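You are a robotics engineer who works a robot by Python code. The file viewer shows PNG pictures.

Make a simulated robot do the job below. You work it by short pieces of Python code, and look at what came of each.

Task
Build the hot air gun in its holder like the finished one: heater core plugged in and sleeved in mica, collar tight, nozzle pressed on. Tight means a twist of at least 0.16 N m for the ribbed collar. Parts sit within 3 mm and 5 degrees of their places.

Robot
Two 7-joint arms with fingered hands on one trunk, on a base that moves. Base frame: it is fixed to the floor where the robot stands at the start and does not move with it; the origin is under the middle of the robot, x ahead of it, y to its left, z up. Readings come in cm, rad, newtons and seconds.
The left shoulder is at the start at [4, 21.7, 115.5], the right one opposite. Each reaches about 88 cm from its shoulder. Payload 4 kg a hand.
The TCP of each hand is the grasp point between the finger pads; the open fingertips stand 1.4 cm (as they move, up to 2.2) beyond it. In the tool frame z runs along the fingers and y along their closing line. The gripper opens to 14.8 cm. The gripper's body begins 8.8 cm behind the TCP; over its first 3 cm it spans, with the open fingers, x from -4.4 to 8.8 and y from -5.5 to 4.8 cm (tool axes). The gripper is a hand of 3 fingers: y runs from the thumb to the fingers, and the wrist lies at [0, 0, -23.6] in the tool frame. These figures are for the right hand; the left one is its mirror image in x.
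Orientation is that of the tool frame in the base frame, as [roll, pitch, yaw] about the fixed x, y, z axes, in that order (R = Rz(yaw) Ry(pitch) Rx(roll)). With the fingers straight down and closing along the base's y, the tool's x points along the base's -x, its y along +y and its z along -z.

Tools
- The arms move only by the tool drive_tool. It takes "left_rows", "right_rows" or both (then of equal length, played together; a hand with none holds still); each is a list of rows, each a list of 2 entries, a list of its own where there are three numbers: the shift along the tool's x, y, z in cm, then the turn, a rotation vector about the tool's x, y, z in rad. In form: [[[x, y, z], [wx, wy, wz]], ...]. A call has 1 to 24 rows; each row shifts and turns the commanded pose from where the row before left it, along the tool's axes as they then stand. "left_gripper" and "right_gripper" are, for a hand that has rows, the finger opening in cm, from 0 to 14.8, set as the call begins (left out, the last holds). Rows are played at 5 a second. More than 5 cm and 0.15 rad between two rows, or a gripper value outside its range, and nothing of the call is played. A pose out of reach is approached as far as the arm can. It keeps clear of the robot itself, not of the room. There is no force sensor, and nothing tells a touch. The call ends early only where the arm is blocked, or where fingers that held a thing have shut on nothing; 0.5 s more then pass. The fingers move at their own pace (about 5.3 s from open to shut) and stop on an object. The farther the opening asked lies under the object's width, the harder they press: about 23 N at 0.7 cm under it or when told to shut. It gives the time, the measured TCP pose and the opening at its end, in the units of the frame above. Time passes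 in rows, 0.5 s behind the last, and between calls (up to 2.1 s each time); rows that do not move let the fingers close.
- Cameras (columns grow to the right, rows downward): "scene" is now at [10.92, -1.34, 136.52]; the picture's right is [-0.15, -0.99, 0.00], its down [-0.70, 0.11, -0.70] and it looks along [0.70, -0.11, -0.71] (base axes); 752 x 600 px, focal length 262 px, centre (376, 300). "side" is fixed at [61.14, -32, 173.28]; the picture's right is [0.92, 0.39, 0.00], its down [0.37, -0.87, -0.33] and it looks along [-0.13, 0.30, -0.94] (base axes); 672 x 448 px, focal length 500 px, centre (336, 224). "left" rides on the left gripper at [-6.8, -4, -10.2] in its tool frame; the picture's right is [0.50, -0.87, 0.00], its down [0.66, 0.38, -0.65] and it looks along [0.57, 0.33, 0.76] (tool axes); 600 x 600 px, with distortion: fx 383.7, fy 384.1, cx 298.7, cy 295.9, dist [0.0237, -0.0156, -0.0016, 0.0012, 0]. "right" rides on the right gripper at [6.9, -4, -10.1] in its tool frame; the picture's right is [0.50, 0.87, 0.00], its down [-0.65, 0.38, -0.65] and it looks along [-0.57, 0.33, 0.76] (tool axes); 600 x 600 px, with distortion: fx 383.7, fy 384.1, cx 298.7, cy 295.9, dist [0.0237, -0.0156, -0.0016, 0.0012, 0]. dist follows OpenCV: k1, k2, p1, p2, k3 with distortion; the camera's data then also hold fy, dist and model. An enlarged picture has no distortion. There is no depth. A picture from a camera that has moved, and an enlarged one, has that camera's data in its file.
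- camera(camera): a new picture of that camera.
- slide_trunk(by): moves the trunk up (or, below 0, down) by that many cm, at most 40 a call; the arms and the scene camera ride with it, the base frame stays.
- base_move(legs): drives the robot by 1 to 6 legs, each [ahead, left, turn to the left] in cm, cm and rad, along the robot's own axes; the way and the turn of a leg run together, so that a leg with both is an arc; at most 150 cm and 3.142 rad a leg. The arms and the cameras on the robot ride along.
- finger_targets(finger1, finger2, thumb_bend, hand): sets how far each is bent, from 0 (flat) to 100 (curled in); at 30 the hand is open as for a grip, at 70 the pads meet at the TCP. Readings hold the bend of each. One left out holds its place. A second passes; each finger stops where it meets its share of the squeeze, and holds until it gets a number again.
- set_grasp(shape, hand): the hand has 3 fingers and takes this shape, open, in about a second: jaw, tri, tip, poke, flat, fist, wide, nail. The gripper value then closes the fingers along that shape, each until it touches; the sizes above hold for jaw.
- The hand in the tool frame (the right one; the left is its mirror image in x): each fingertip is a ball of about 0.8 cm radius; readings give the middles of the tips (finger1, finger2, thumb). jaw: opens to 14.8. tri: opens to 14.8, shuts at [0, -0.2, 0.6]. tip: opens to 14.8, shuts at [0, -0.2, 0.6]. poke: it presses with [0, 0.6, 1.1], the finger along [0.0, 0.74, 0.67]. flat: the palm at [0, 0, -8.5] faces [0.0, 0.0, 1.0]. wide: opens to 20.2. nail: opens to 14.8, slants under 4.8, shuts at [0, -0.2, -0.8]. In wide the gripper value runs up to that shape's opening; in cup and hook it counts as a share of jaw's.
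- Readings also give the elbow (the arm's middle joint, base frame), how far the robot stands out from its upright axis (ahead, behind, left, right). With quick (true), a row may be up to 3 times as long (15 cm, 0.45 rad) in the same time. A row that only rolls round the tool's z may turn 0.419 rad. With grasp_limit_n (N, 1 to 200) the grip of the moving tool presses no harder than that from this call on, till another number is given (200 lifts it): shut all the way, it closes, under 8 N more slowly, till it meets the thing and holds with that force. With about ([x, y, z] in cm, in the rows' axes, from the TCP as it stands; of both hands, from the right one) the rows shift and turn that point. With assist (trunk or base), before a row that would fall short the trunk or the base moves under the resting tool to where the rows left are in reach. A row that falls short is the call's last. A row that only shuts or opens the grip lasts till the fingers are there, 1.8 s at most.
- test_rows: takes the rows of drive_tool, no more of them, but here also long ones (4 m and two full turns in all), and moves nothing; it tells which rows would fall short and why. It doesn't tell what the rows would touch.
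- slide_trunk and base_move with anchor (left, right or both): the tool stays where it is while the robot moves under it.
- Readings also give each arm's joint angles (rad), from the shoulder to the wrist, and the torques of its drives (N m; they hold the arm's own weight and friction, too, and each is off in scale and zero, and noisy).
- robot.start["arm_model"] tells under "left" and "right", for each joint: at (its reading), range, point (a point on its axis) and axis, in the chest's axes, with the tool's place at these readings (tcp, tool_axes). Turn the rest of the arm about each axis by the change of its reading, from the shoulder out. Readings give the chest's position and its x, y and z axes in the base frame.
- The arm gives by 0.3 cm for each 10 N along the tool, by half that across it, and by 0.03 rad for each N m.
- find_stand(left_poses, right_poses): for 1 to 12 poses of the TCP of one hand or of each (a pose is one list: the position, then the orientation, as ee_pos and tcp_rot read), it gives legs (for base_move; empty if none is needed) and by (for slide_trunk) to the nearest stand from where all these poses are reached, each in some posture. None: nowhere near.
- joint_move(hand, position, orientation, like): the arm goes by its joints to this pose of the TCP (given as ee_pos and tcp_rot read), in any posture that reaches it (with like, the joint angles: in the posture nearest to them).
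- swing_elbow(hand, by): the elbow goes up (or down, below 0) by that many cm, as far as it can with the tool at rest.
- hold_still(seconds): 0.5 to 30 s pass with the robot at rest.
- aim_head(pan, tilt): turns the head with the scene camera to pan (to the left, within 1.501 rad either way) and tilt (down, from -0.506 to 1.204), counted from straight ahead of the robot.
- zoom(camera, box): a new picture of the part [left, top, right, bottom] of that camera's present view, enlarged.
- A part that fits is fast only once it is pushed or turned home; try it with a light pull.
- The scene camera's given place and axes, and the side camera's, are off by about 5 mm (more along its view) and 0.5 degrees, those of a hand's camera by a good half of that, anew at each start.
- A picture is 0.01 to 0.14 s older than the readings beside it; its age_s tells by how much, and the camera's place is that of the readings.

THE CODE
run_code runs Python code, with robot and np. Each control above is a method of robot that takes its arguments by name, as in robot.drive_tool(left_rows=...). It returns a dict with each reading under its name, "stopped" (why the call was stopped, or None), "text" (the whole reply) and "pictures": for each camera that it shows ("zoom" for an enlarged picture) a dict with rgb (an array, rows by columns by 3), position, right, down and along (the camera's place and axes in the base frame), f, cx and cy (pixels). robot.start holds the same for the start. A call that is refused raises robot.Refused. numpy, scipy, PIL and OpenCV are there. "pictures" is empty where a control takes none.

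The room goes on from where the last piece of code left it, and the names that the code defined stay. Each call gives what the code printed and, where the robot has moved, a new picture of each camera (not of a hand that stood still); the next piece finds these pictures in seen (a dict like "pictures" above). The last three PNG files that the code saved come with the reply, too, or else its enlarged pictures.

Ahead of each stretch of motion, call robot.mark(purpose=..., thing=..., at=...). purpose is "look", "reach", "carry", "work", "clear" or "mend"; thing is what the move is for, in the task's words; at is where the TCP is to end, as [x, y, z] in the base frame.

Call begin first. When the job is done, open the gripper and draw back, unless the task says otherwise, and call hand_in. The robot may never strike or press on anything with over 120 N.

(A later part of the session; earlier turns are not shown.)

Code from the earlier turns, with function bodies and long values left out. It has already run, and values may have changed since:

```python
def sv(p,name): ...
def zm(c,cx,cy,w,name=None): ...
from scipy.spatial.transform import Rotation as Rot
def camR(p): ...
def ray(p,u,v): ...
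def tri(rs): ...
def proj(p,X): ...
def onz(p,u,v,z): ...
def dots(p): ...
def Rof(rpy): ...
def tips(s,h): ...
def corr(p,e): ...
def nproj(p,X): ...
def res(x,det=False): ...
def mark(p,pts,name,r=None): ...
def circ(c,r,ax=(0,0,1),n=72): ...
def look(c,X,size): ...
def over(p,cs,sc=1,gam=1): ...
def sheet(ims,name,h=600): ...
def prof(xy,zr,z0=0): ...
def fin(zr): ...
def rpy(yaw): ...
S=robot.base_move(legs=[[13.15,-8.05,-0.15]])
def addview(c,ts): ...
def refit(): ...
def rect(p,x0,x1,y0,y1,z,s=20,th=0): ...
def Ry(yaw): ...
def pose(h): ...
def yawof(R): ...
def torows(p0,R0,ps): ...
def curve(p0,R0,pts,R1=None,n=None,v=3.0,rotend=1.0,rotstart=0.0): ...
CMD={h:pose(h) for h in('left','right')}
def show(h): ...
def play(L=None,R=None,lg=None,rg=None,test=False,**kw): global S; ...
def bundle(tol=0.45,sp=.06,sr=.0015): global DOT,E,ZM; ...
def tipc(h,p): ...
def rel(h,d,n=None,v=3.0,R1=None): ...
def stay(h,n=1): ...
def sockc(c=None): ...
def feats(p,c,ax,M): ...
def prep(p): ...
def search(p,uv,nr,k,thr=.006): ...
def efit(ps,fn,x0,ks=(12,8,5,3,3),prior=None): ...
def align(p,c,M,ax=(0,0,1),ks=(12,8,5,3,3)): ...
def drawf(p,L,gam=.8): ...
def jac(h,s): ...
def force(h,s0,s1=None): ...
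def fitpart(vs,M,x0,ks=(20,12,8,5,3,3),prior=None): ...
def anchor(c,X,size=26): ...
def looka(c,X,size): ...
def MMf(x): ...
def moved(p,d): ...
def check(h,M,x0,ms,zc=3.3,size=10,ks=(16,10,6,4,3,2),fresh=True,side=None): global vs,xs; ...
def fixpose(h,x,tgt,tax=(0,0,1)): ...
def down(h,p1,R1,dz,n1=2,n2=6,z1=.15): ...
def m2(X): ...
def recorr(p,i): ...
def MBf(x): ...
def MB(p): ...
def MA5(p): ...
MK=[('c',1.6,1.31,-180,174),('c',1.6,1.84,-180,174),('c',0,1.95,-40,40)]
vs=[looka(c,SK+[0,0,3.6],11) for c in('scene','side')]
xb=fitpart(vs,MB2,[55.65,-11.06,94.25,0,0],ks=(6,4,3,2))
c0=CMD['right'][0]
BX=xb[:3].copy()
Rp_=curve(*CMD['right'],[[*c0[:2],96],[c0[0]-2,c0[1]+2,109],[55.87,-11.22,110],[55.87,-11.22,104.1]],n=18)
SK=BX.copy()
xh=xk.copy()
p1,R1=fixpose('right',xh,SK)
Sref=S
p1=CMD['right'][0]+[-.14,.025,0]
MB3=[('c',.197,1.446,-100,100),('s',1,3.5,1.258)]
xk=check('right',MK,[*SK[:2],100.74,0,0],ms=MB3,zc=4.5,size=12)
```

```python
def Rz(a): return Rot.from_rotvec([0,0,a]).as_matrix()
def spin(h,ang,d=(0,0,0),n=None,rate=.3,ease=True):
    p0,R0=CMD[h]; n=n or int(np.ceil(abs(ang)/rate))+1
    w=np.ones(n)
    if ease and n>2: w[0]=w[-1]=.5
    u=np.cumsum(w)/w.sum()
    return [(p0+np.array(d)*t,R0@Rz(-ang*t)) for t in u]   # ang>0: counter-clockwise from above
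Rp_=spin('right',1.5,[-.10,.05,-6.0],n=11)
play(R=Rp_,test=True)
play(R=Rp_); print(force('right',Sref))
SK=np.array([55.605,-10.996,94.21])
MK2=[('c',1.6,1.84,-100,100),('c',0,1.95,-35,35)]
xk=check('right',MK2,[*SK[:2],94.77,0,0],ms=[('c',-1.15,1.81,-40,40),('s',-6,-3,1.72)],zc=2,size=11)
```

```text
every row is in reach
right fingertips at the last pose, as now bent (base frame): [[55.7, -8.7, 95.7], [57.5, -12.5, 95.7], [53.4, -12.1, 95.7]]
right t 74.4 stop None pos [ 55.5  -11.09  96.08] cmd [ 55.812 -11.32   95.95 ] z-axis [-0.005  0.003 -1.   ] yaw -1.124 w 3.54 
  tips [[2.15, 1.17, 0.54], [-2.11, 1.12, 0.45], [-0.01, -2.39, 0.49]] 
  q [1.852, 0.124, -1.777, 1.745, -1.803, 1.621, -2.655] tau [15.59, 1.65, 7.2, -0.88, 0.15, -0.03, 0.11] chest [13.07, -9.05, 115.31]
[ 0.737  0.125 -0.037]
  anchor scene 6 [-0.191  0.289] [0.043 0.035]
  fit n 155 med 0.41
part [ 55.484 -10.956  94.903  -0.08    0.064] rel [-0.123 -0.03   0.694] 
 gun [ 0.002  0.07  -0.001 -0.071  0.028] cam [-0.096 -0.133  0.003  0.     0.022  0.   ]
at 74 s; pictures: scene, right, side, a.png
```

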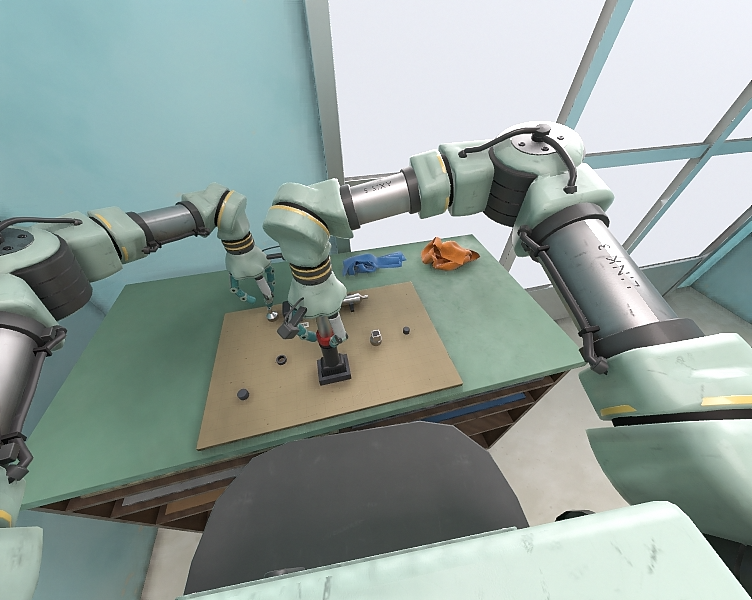

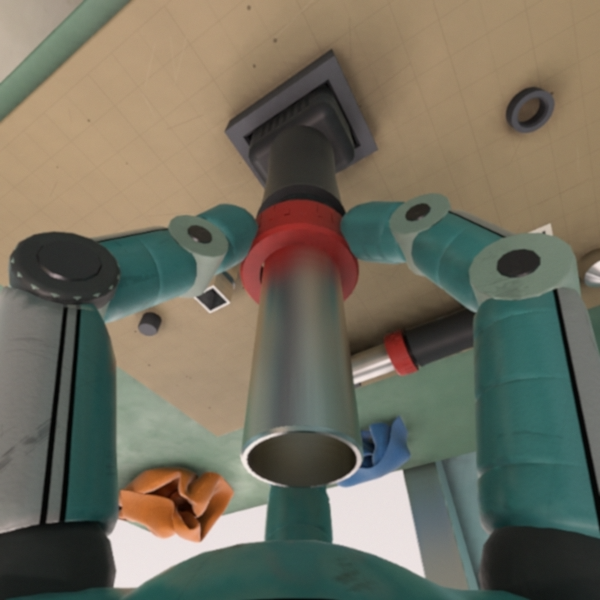

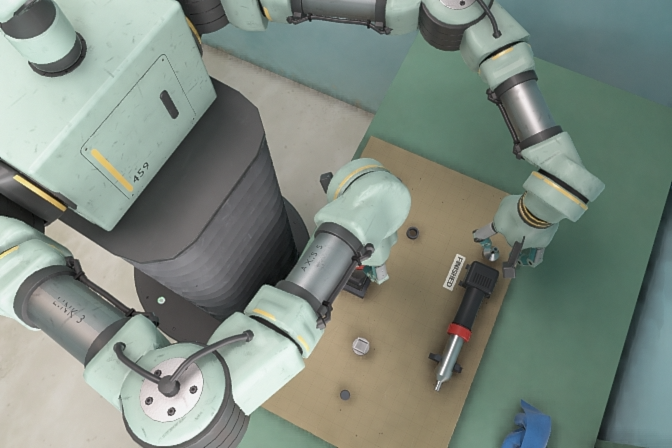

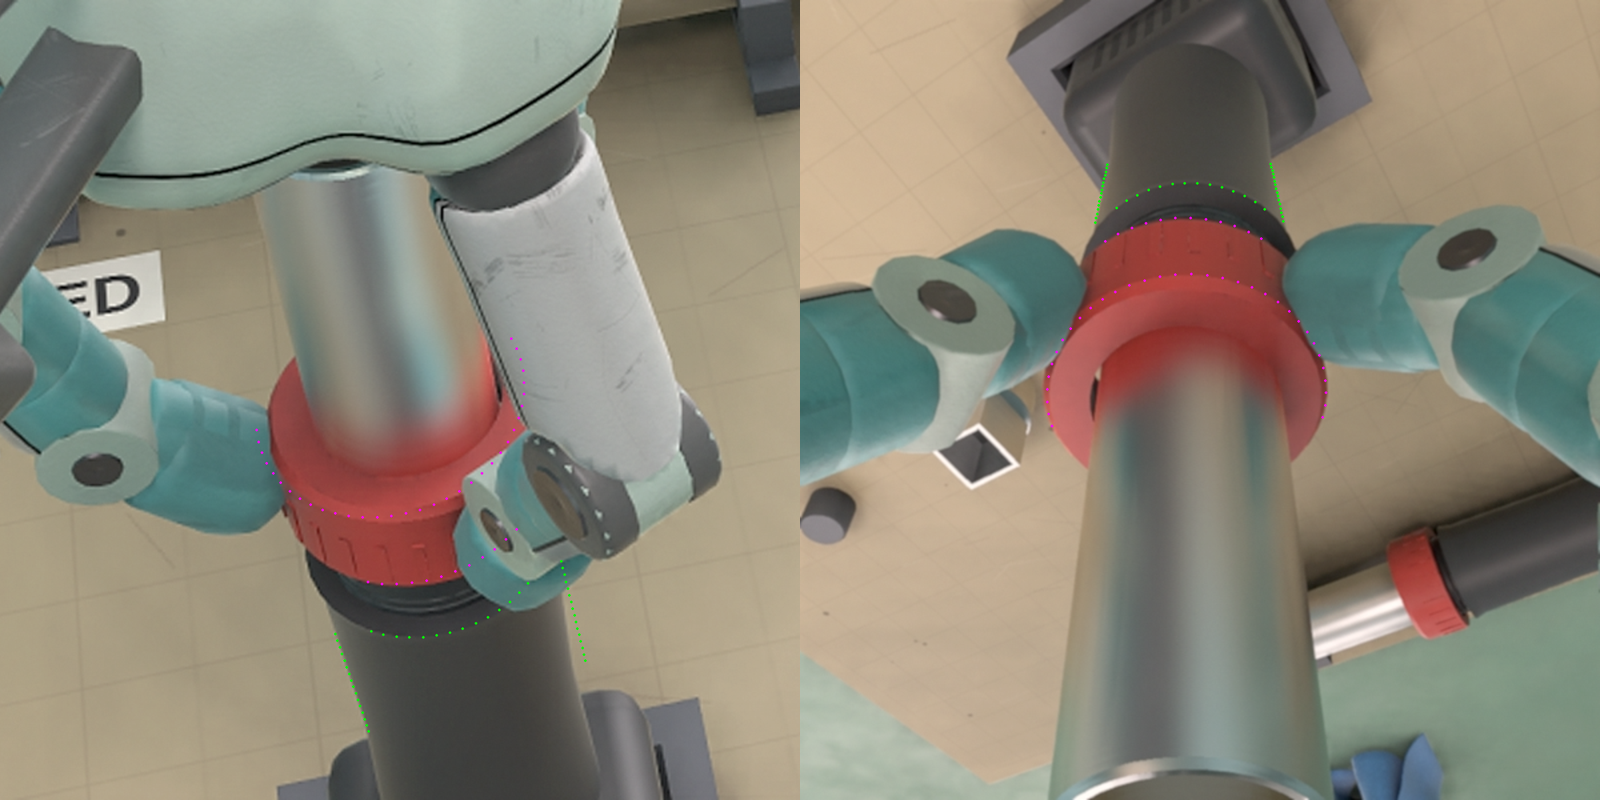

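```python
def MK2(p):
    return [('c',1.6,1.84,-130,20),('c',0,1.95,-45,10)] if p['cam']=='scene' else [('c',1.6,1.84,-120,120),('c',0,1.95,-40,40)]
def MH(p):
    return [('c',-1.15,1.81,-65,20)] if p['cam']=='scene' else [('c',-1.15,1.81,-60,60)]
xk=check('right',MK2,[55.6,-11.04,94.75,0,0],ms=MH,zc=1,size=7,ks=(14,8,5,3,2))
```

```text
anchor scene 6 [-0.175  0.377] [0.041 0.05 ]
  fit n 115 med 0.36
part [ 55.546 -11.109  94.641  -0.03    0.099] rel [-0.063 -0.109  0.43 ] 
 gun [ 0.003 -0.004  0.001 -0.     0.   ] cam [ 0.137 -0.099  0.226  0.006  0.001  0.   ]
at 74 s; pictures: a.png
```

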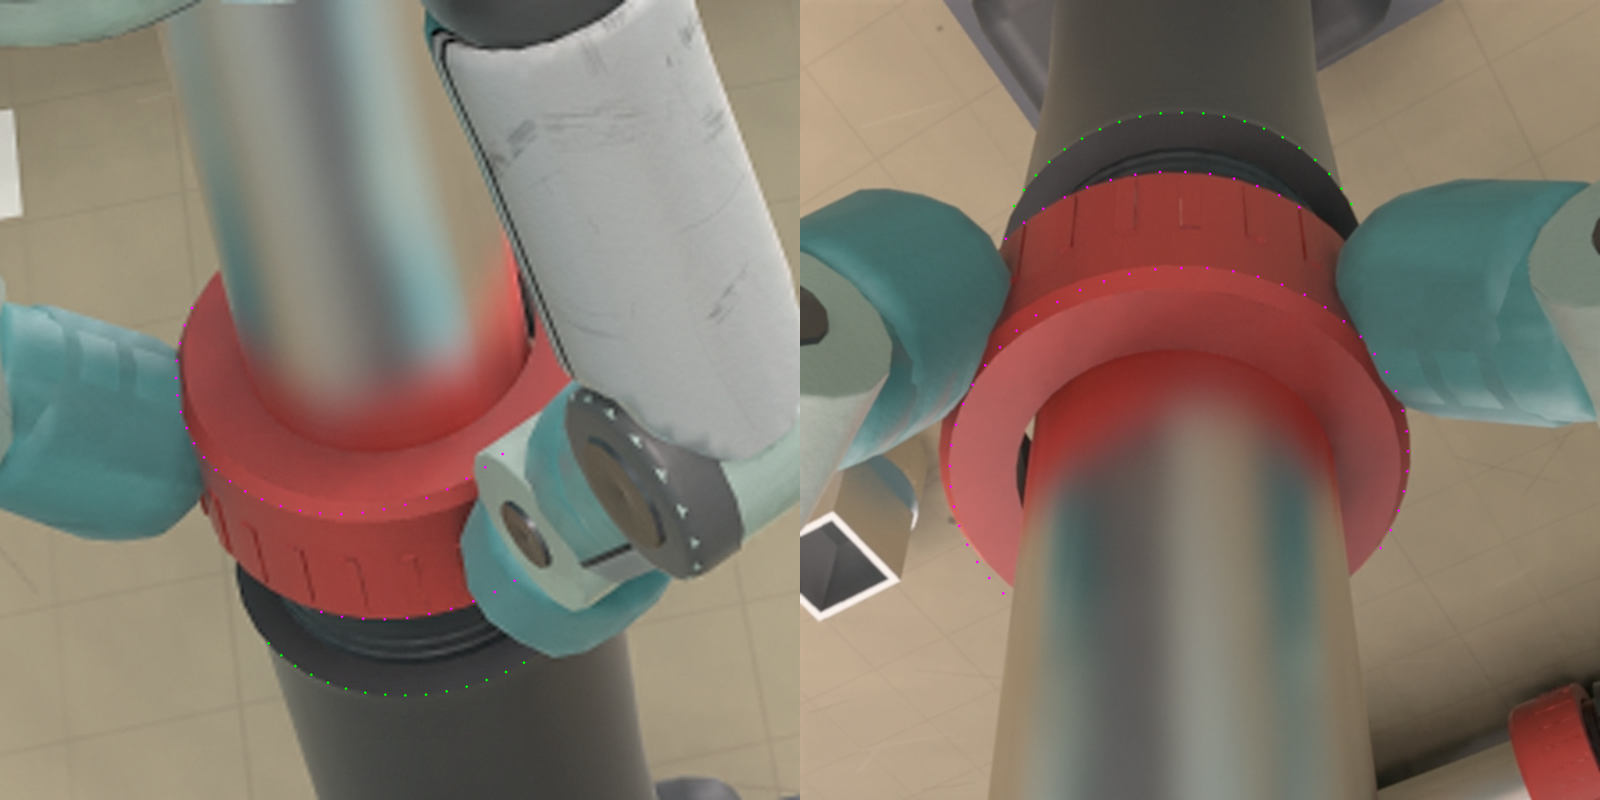

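```python
def check(h,M,x0,ms,zc=3.3,size=10,ks=(16,10,6,4,3,2),fresh=True,side=None,tp=1,gp=.05):
    global vs,xs
    if fresh: vs=[looka('scene',SK+[0,0,zc],size),look(h,SK+[0,0,zc],size)]+([look('side',SK+[0,0,zc],size)] if side else [])
    def cam(p,x): return moved(p,x[5:11]) if p['cam']==h else p
    def L(p,x): return [(SK+x[11:14],[x[14],x[15],1],ms(p) if callable(ms) else ms),(x[:3],[x[3],x[4],1],M(p) if callable(M) else M)]
    def fn(p,x):
        f=[feats(cam(p,x),*l) for l in L(p,x)]; return np.vstack([a for a,b in f]),np.vstack([b for a,b in f])
    x=efit(vs,fn,np.r_[x0,np.zeros(11)],ks=ks,prior=[9,9,9,tp,tp]+[.1]*3+[.001]*3+[gp,gp,.005,.001,.001]); xs=x
    print('part',x[:5],'rel',x[:3]-SK-x[11:14],'\n gun',x[11:],'cam',x[5:11])
    sheet([drawf(cam(p,x),L(p,x)) for p in vs],'a.png',800 if not side else 640); return x[:5]
def MK2(p):
    return [('c',1.5,1.93,-120,15),('c',0,1.93,-45,10)] if p['cam']=='scene' else [('c',1.5,1.93,-100,100),('c',0,1.93,-40,40)]
xk=check('right',MK2,[55.56,-11.06,94.72,0,0],ms=MH,zc=1,size=7,ks=(10,8,5,3,2),tp=.002)
```

```text
anchor scene 6 [-0.174  0.374] [0.046 0.055]
  fit n 124 med 0.11
part [ 55.555 -11.05   94.516  -0.     -0.001] rel [-0.057 -0.049  0.306] 
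 gun [ 0.007 -0.005  0.     0.     0.   ] cam [ 0.146 -0.154  0.137  0.     0.     0.   ]
at 74 s; pictures: a.png
```

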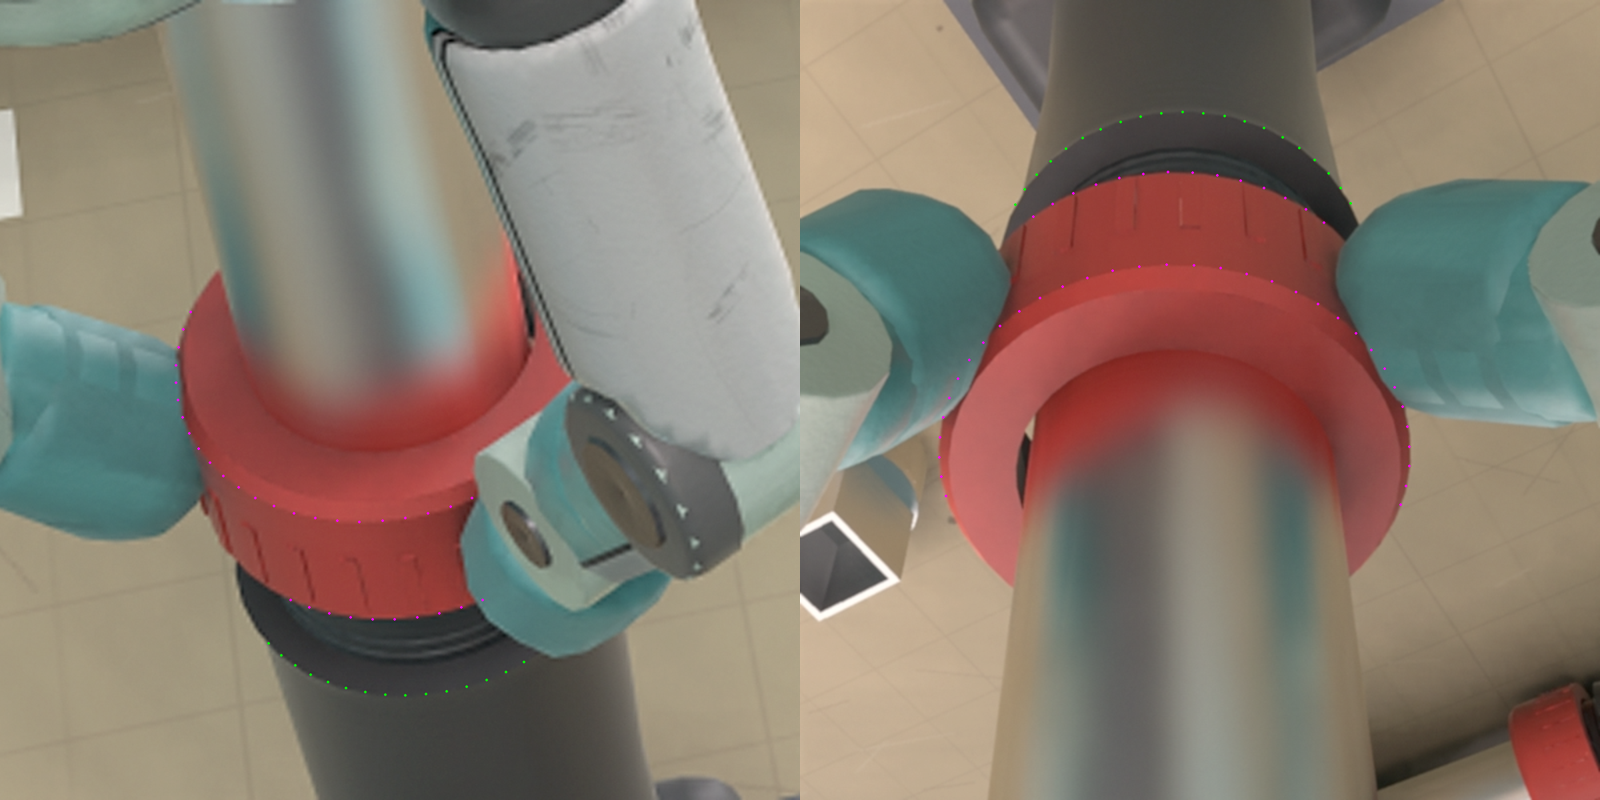

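```python
Sref=S
play(R=down('right',CMD['right'][0]+[.06,.045,0],CMD['right'][1],.7,1,4,.1)); f=force('right',Sref); print(f)
if f[2]<2.5:
    play(R=rel('right',[0,0,-.35],n=2)); f=force('right',Sref); print(f)
xk=check('right',MK2,[*SK[:2],pose('right')[0][2]-1.45,0,0],ms=MH,zc=1,size=7,ks=(10,8,5,3,2),tp=.002)
```

```text
right t 75.6 stop None pos [ 55.59 -11.1   95.65] cmd [ 55.872 -11.275  95.25 ] z-axis [-0.004  0.004 -1.   ] yaw -1.124 w 3.54 
  tips [[2.15, 1.17, 0.54], [-2.11, 1.12, 0.45], [-0.01, -2.39, 0.49]] 
  q [1.843, 0.119, -1.78, 1.745, -1.812, 1.614, -2.646] tau [14.74, 0.82, 6.79, -0.35, 0.32, -0.07, 0.16] chest [13.06, -9.05, 115.32]
[ 0.708 -0.801  2.197]
right t 76.5 stop None pos [ 55.54 -11.06  95.49] cmd [ 55.872 -11.275  94.9  ] z-axis [-0.003  0.002 -1.   ] yaw -1.119 w 3.54 
  tips [[2.15, 1.17, 0.54], [-2.11, 1.12, 0.45], [-0.01, -2.39, 0.49]] 
  q [1.841, 0.119, -1.782, 1.744, -1.813, 1.613, -2.649] tau [13.14, -0.2, 4.35, -0.23, 0.06, -0.28, 0.09] chest [13.02, -9.08, 115.38]
[-0.543 -1.125  9.511]
  anchor scene 6 [-0.117  0.21 ] [0.036 0.036]
  fit n 128 med 0.12
part [ 55.569 -10.93   94.087  -0.012   0.001] rel [-0.027  0.032 -0.123] 
 gun [-0.009  0.035  0.    -0.     0.   ] cam [-0.048 -0.117  0.111  0.     0.     0.   ]
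at 77 s; pictures: scene, right, side, a.png
```

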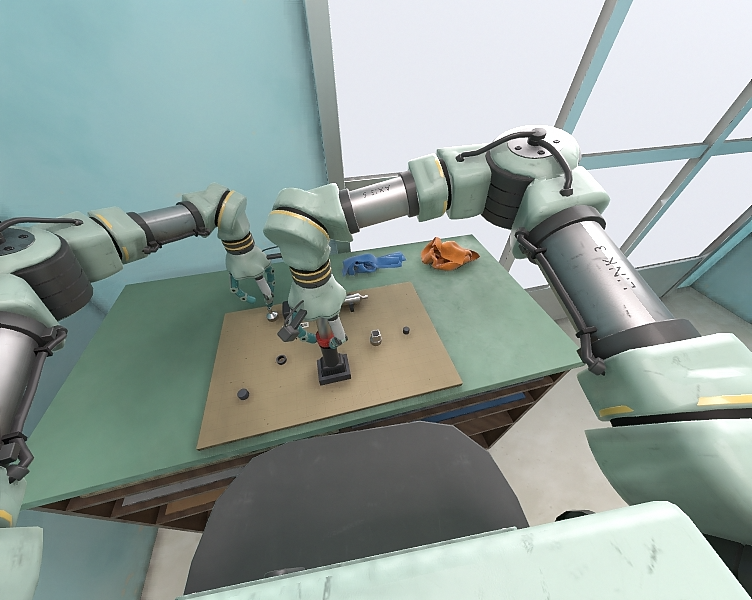

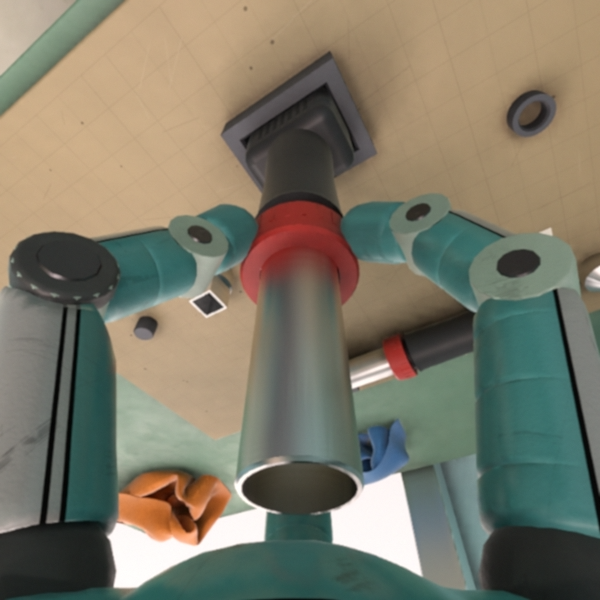

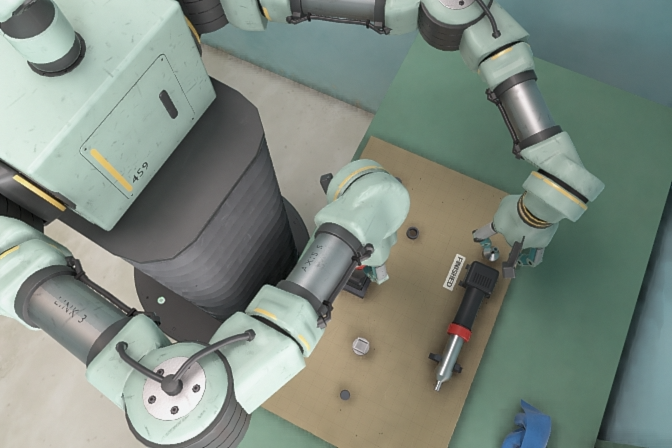

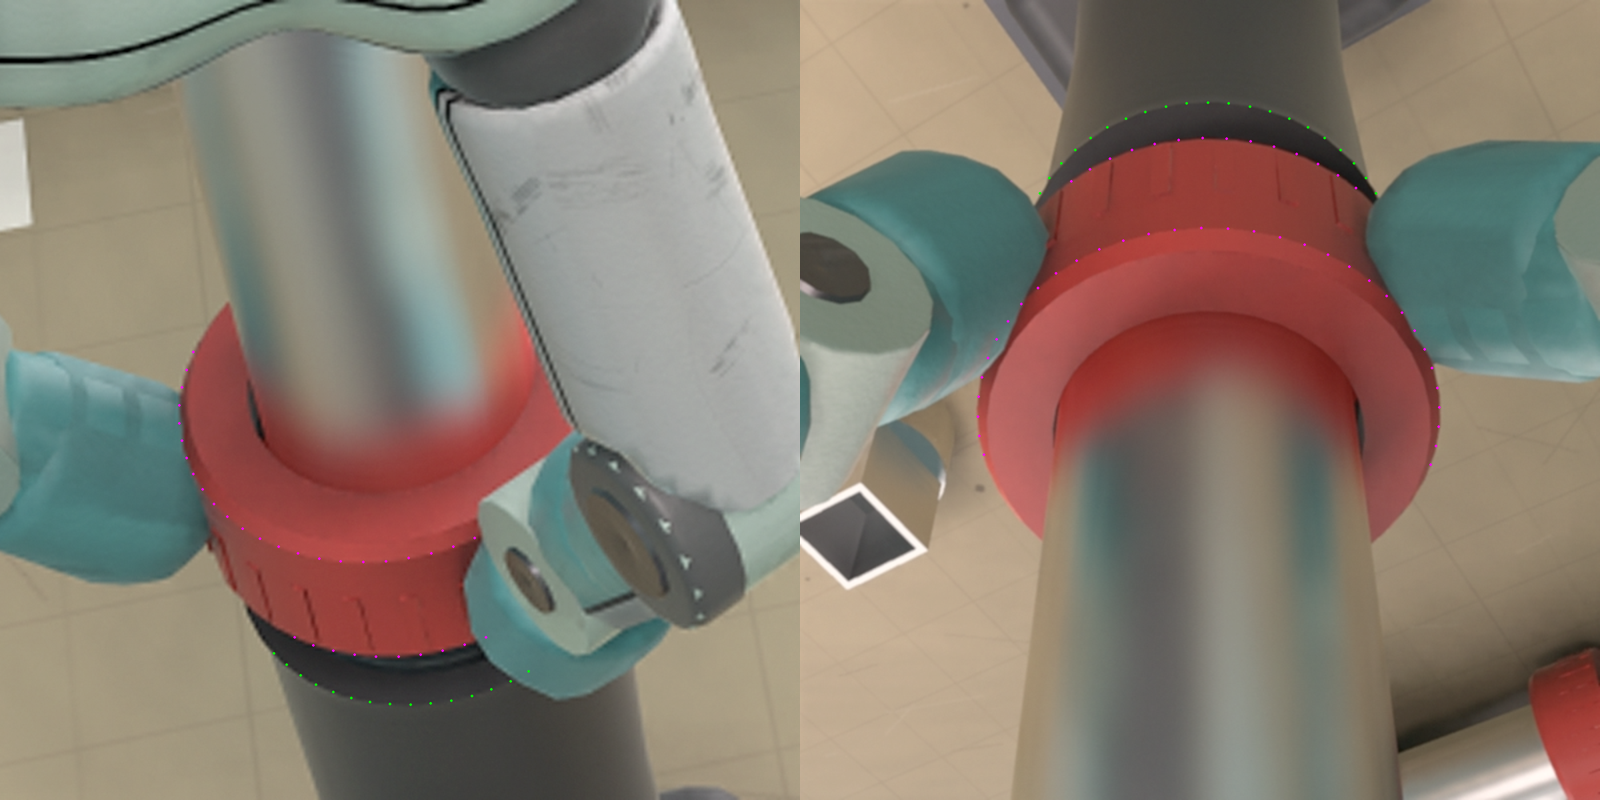

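```python
robot.mark(purpose='work',thing='ribbed collar',at=[55.6,-11,94.8])
play(R=spin('right',-1.5,[0,0,.03],n=7)); print(force('right',Sref))
def MK3(p): return [('c',1.5,1.93,-100,100),('c',0,1.93,-38,38)]
def MH3(p): return [('c',-1.15,1.81,-45,45)]
xk=check('right',MK3,[*SK[:2],pose('right')[0][2]-1.42,0,0],ms=MH3,zc=1,size=7,ks=(12,8,5,3,2),tp=.004)
```

```text
right t 78.5 stop None pos [ 55.51 -11.01  95.45] cmd [ 55.872 -11.275  94.93 ] z-axis [ 0.003  0.006 -1.   ] yaw -2.615 w 3.57 
  tips [[2.15, 1.17, 0.54], [-2.0, 1.25, 0.47], [-0.01, -2.39, 0.49]] 
  q [1.752, 0.133, -1.672, 1.751, -1.957, 1.756, -1.185] tau [13.3, 0.55, 6.01, -0.23, -0.11, -0.22, 0.19] chest [13.04, -9.09, 115.4]
[-0.861 -0.84   5.616]
  anchor scene 8 [-0.069  0.277] [0.092 0.051]
  fit n 132 med 0.15
part [ 55.623 -10.95   93.961  -0.007  -0.001] rel [ 0.012 -0.001 -0.249] 
 gun [ 0.006  0.047  0.    -0.     0.   ] cam [-0.074  0.04   0.124  0.018 -0.     0.   ]
at 78 s; pictures: scene, right, side, a.png
```

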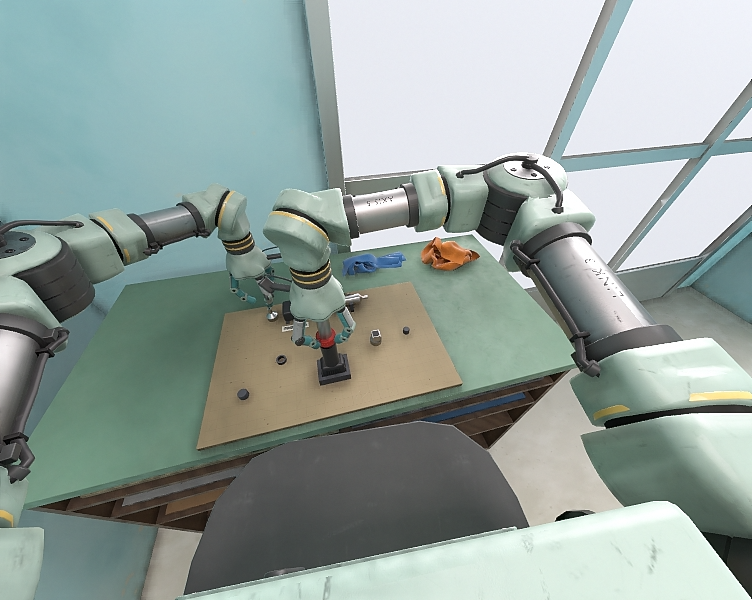

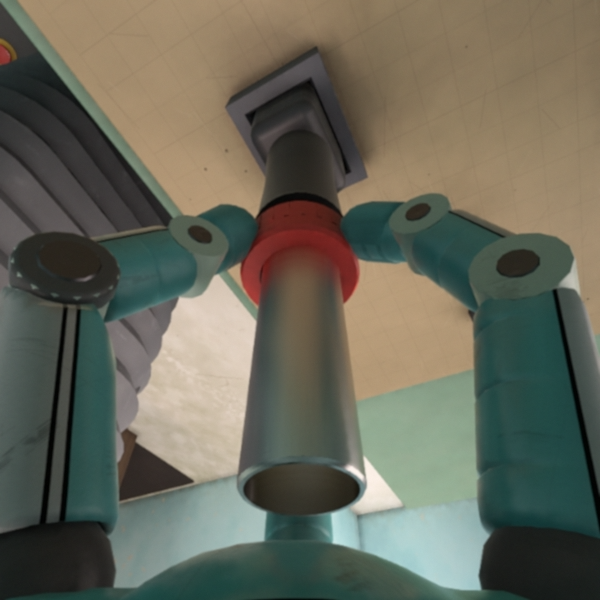

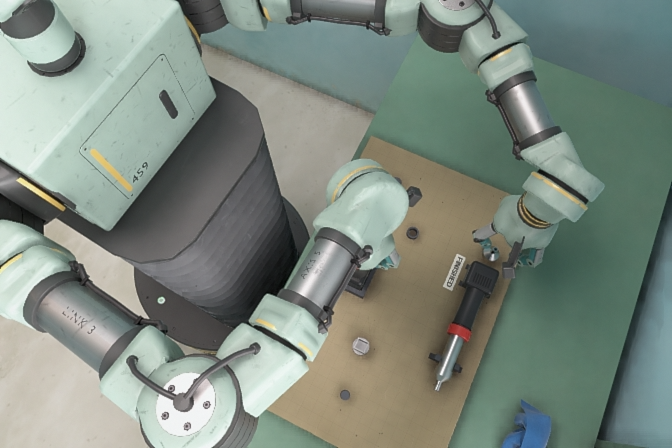

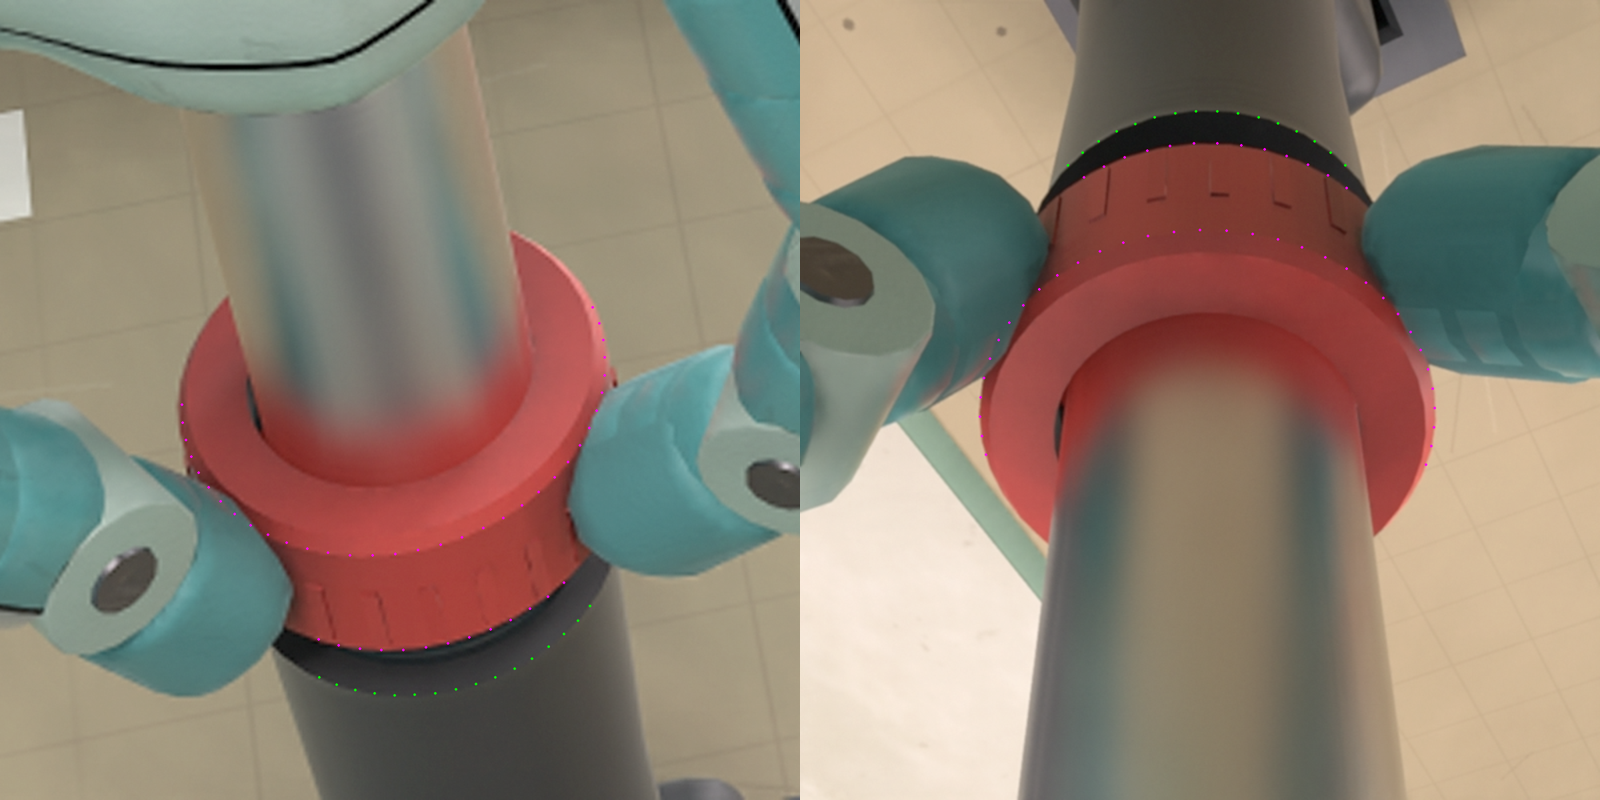

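```python
play(R=spin('right',-2.094,[0,0,-.05],n=8)); print(force('right',Sref))
xk=check('right',MK3,[*SK[:2],pose('right')[0][2]-1.45,0,0],ms=MH3,zc=1,size=7,ks=(12,8,5,3,2),tp=.004)
```

```text
right t 80.6 stop None pos [ 55.49 -11.01  95.48] cmd [ 55.872 -11.275  94.88 ] z-axis [ 0.004  0.005 -1.   ] yaw 1.574 w 3.55 
  tips [[2.15, 1.17, 0.54], [-2.07, 1.14, 0.51], [-0.01, -2.39, 0.49]] 
  q [1.585, 0.131, -1.457, 1.749, -2.241, 2.063, 0.773] tau [13.7, -0.4, 5.79, 0.25, -0.18, -0.09, 0.18] chest [13.07, -9.02, 115.11]
[-0.694 -0.512  5.154]
  anchor scene 7 [-0.206  0.247] [0.025 0.043]
  fit n 138 med 0.41
part [ 55.633 -10.929  93.871  -0.001  -0.009] rel [ 0.015  0.004 -0.339] 
 gun [ 0.013  0.063  0.001  0.    -0.   ] cam [-0.128 -0.062  0.267  0.001 -0.    -0.   ]
at 81 s; pictures: scene, right, side, a.png
```

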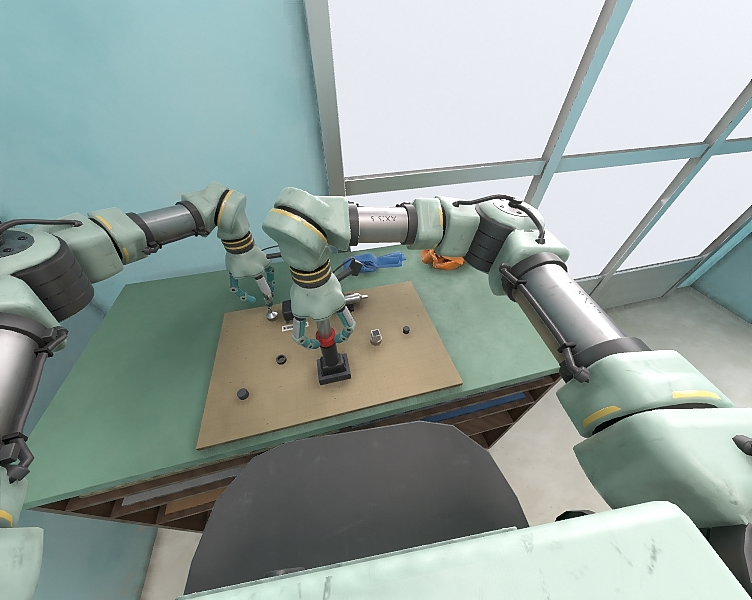

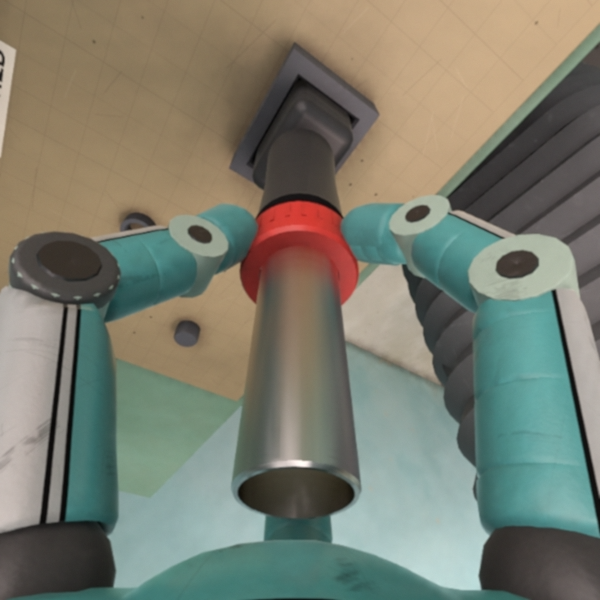

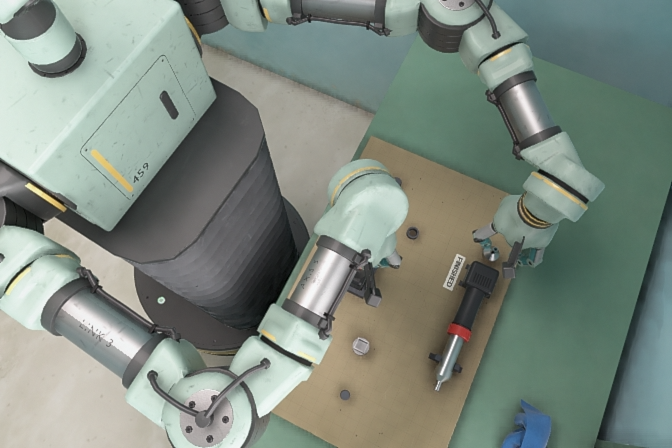

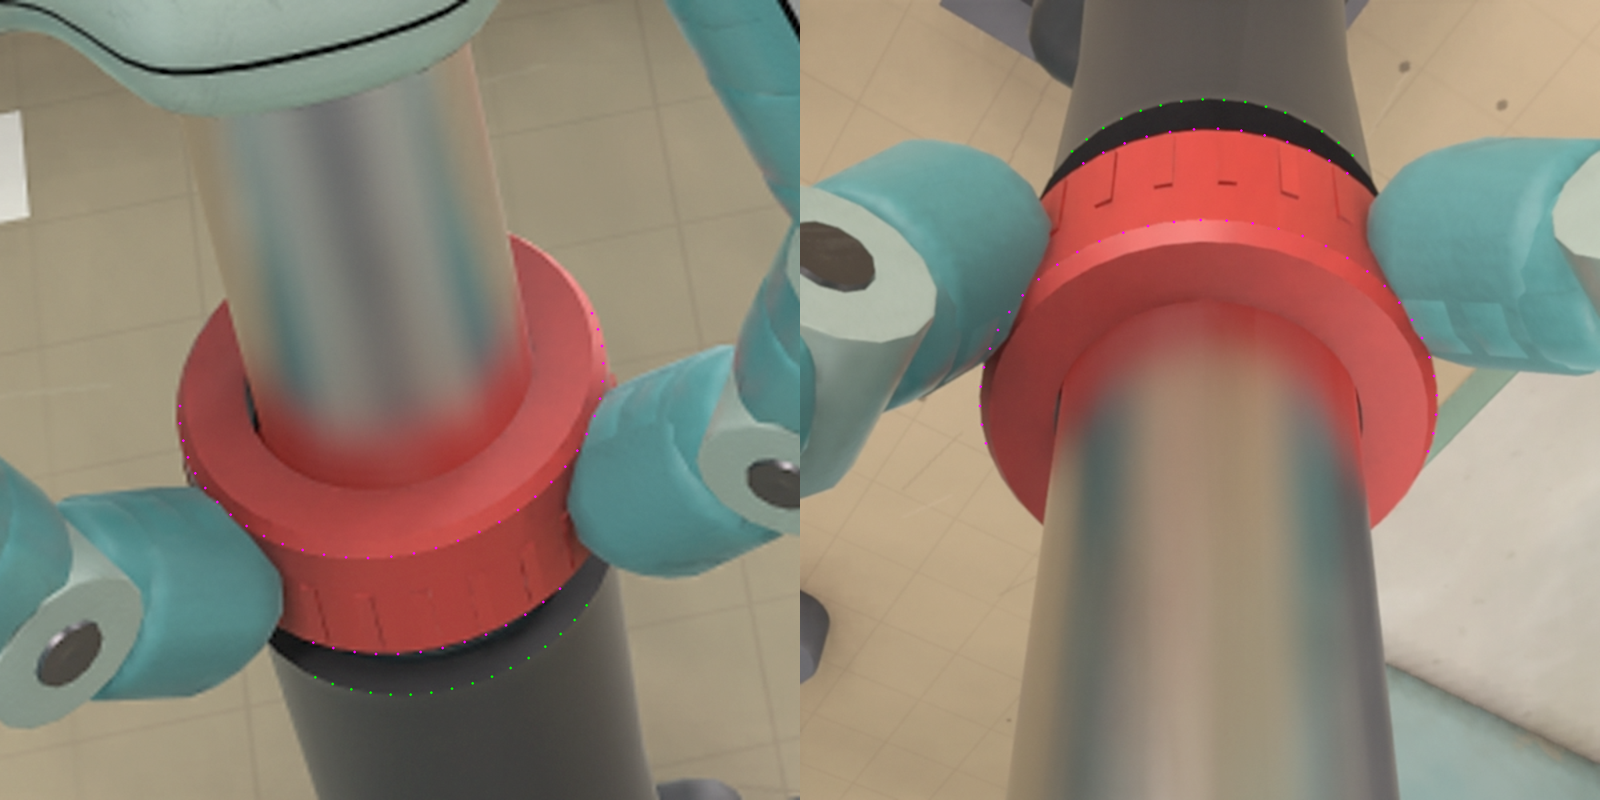

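```python
Rp_=spin('right',-2.094,[0,0,-.03],n=7)
play(R=Rp_,test=True)
play(R=Rp_); print(force('right',Sref),S['right_elbow'])
def gap(h='right'):
    """collar height from the scene camera and the hand camera, collar taken as coaxial with the handle"""
    out=[];ims=[]
    for c in('scene',h):
        p=look(c,SK+[0,0,.5],7)
        def fn(p,x):
            a=feats(p,SK,[0,0,1],MH3(p)); b=feats(p,SK+[0,0,x[2]],[0,0,1],MK3(p)); return np.vstack([a[0],b[0]])+x[:2],np.vstack([a[1],b[1]])
        x=efit([p],fn,[0,0,GZ],ks=(20,14,8,5,3,2)); out.append(x[2]); p['cx']+=x[0];p['cy']+=x[1]
        ims.append(drawf(p,[(SK,[0,0,1],MH3),(SK+[0,0,x[2]],[0,0,1],MK3)]))
    sheet(ims,'a.png',800); print('collar z',out); return out
GZ=-.42; g=gap()
```

```text
every row is in reach
right fingertips at the last pose, as now bent (base frame): [[54.4, -9.0, 94.6], [58.0, -11.1, 94.6], [54.4, -13.1, 94.6]]
right t 82.6 stop None pos [ 55.58 -10.98  95.34] cmd [ 55.872 -11.275  94.85 ] z-axis [ 0.005  0.005 -1.   ] yaw -0.522 w 3.55 
  tips [[2.15, 1.17, 0.54], [-2.07, 1.14, 0.51], [-0.01, -2.39, 0.49]] 
  q [1.45, 0.108, -1.286, 1.751, -2.524, 2.346, 2.684] tau [13.41, -0.58, 5.54, 0.64, 0.02, 0.17, 0.21] chest [13.15, -8.96, 115.07]
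[ 0.461 -0.3    4.927] [48.82, -37.64, 111.6]
  fit n 57 med 0.48
  fit n 58 med 0.4
collar z [np.float64(-0.388951674224478), np.float64(-0.390367191813536)]
at 83 s; pictures: scene, right, side, a.png
```

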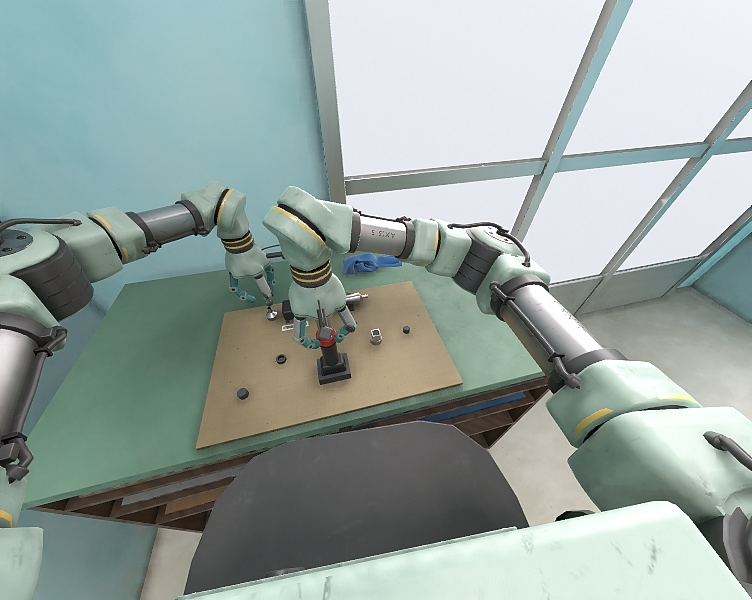

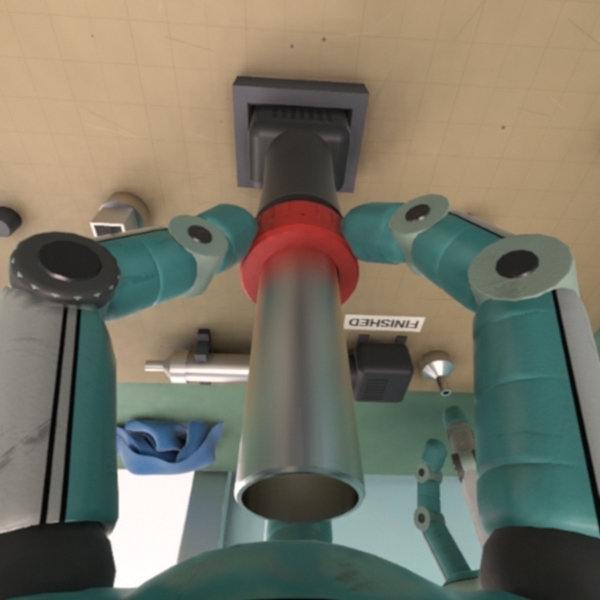

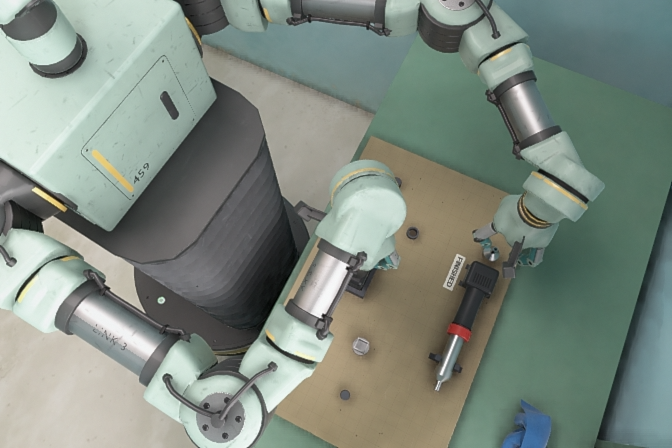

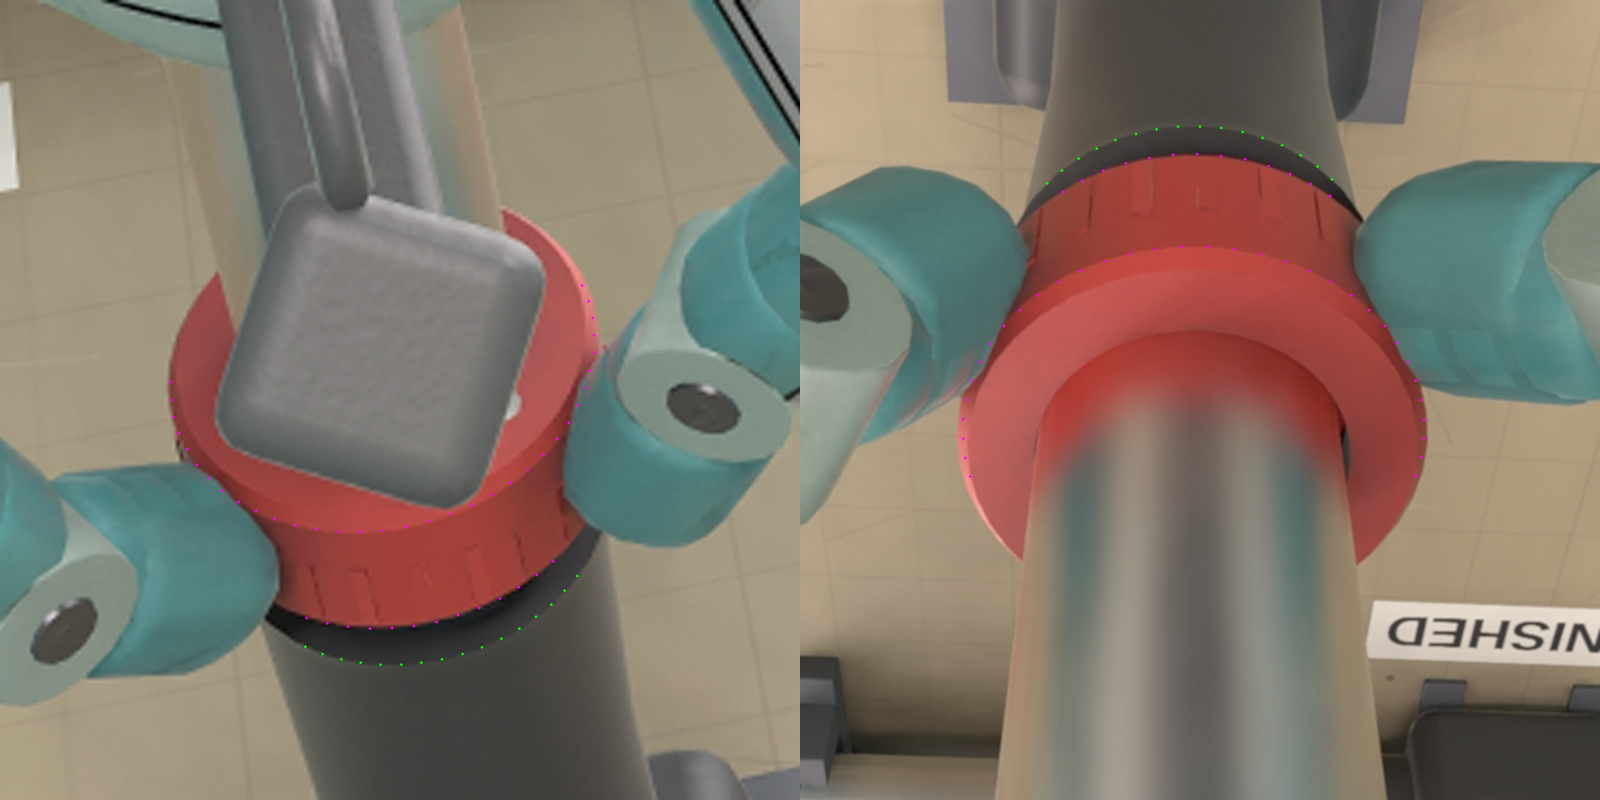

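```python
def regrip(ang,dz=0,lim=15):
    play(R=stay('right'),rg=4.8)
    play(R=spin('right',ang,[0,0,dz],rate=.41))
    play(R=stay('right'),rg=0,grasp_limit_n=lim)
play(R=spin('right',5.85,rate=.41),test=True)
regrip(5.85,.12)
Sg=S
play(R=spin('right',-5.9,[0,0,-.21],rate=.36)); print(force('right',Sg))
GZ=-.58; g=gap()
```

```text
every row is in reach
right fingertips at the last pose, as now bent (base frame): [[55.4, -8.6, 94.6], [57.8, -12.1, 94.6], [53.6, -12.4, 94.6]]
right t 84.0 stop None pos [ 55.48 -11.05  95.06] cmd [ 55.872 -11.275  94.85 ] z-axis [ 0.003  0.005 -1.   ] yaw -0.525 w 4.95 
  tips [[2.67, 1.67, 0.62], [-2.77, 1.5, 0.68], [0.01, -3.2, 0.55]] 
  q [1.445, 0.108, -1.29, 1.752, -2.527, 2.346, 2.688] tau [16.3, -0.17, 7.46, 0.99, 0.16, 0.07, 0.13] chest [13.1, -9.06, 115.11]
right t 87.8 stop None pos [ 55.74 -10.96  95.3 ] cmd [ 55.872 -11.275  94.97 ] z-axis [-0.002  0.009 -1.   ] yaw -0.956 w 4.99 
  tips [[2.67, 1.67, 0.62], [-2.84, 1.62, 0.56], [0.01, -3.2, 0.55]] 
  q [1.883, 0.108, -1.845, 1.745, -1.744, 1.527, -2.794] tau [16.19, 1.07, 7.0, -1.64, 0.21, 0.13, 0.1] chest [13.27, -9.07, 115.48]
right t 89.3 stop None pos [ 55.64 -11.04  95.12] cmd [ 55.872 -11.275  94.97 ] z-axis [-0.002  0.008 -1.   ] yaw -0.958 w 3.67 
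  tips [[2.09, 1.22, 0.51], [-2.0, 1.24, 0.46], [0.06, -2.38, 0.49]] 
  q [1.881, 0.106, -1.847, 1.744, -1.744, 1.527, -2.794] tau [16.56, 1.15, 7.8, -1.36, 0.07, -0.09, 0.13] chest [13.28, -9.07, 115.48]
right t 93.5 stop None pos [ 55.51 -11.06  95.1 ] cmd [ 55.872 -11.275  94.76 ] z-axis [-0.001  0.005 -1.   ] yaw -0.574 w 3.64 
  tips [[2.09, 1.22, 0.51], [-2.0, 1.24, 0.46], [-0.04, -2.52, 0.54]] 
  q [1.445, 0.11, -1.302, 1.752, -2.517, 2.327, 2.749] tau [16.84, -1.04, 8.42, 0.95, 0.08, 0.18, 0.2] chest [13.3, -9.06, 115.48]
[ 1.166 -0.458 -2.613]
  fit n 57 med 0.4
  fit n 48 med 0.66
collar z [np.float64(-0.9851819307805743), np.float64(-0.8678801854389349)]
at 93 s; pictures: scene, right, side, a.png
```

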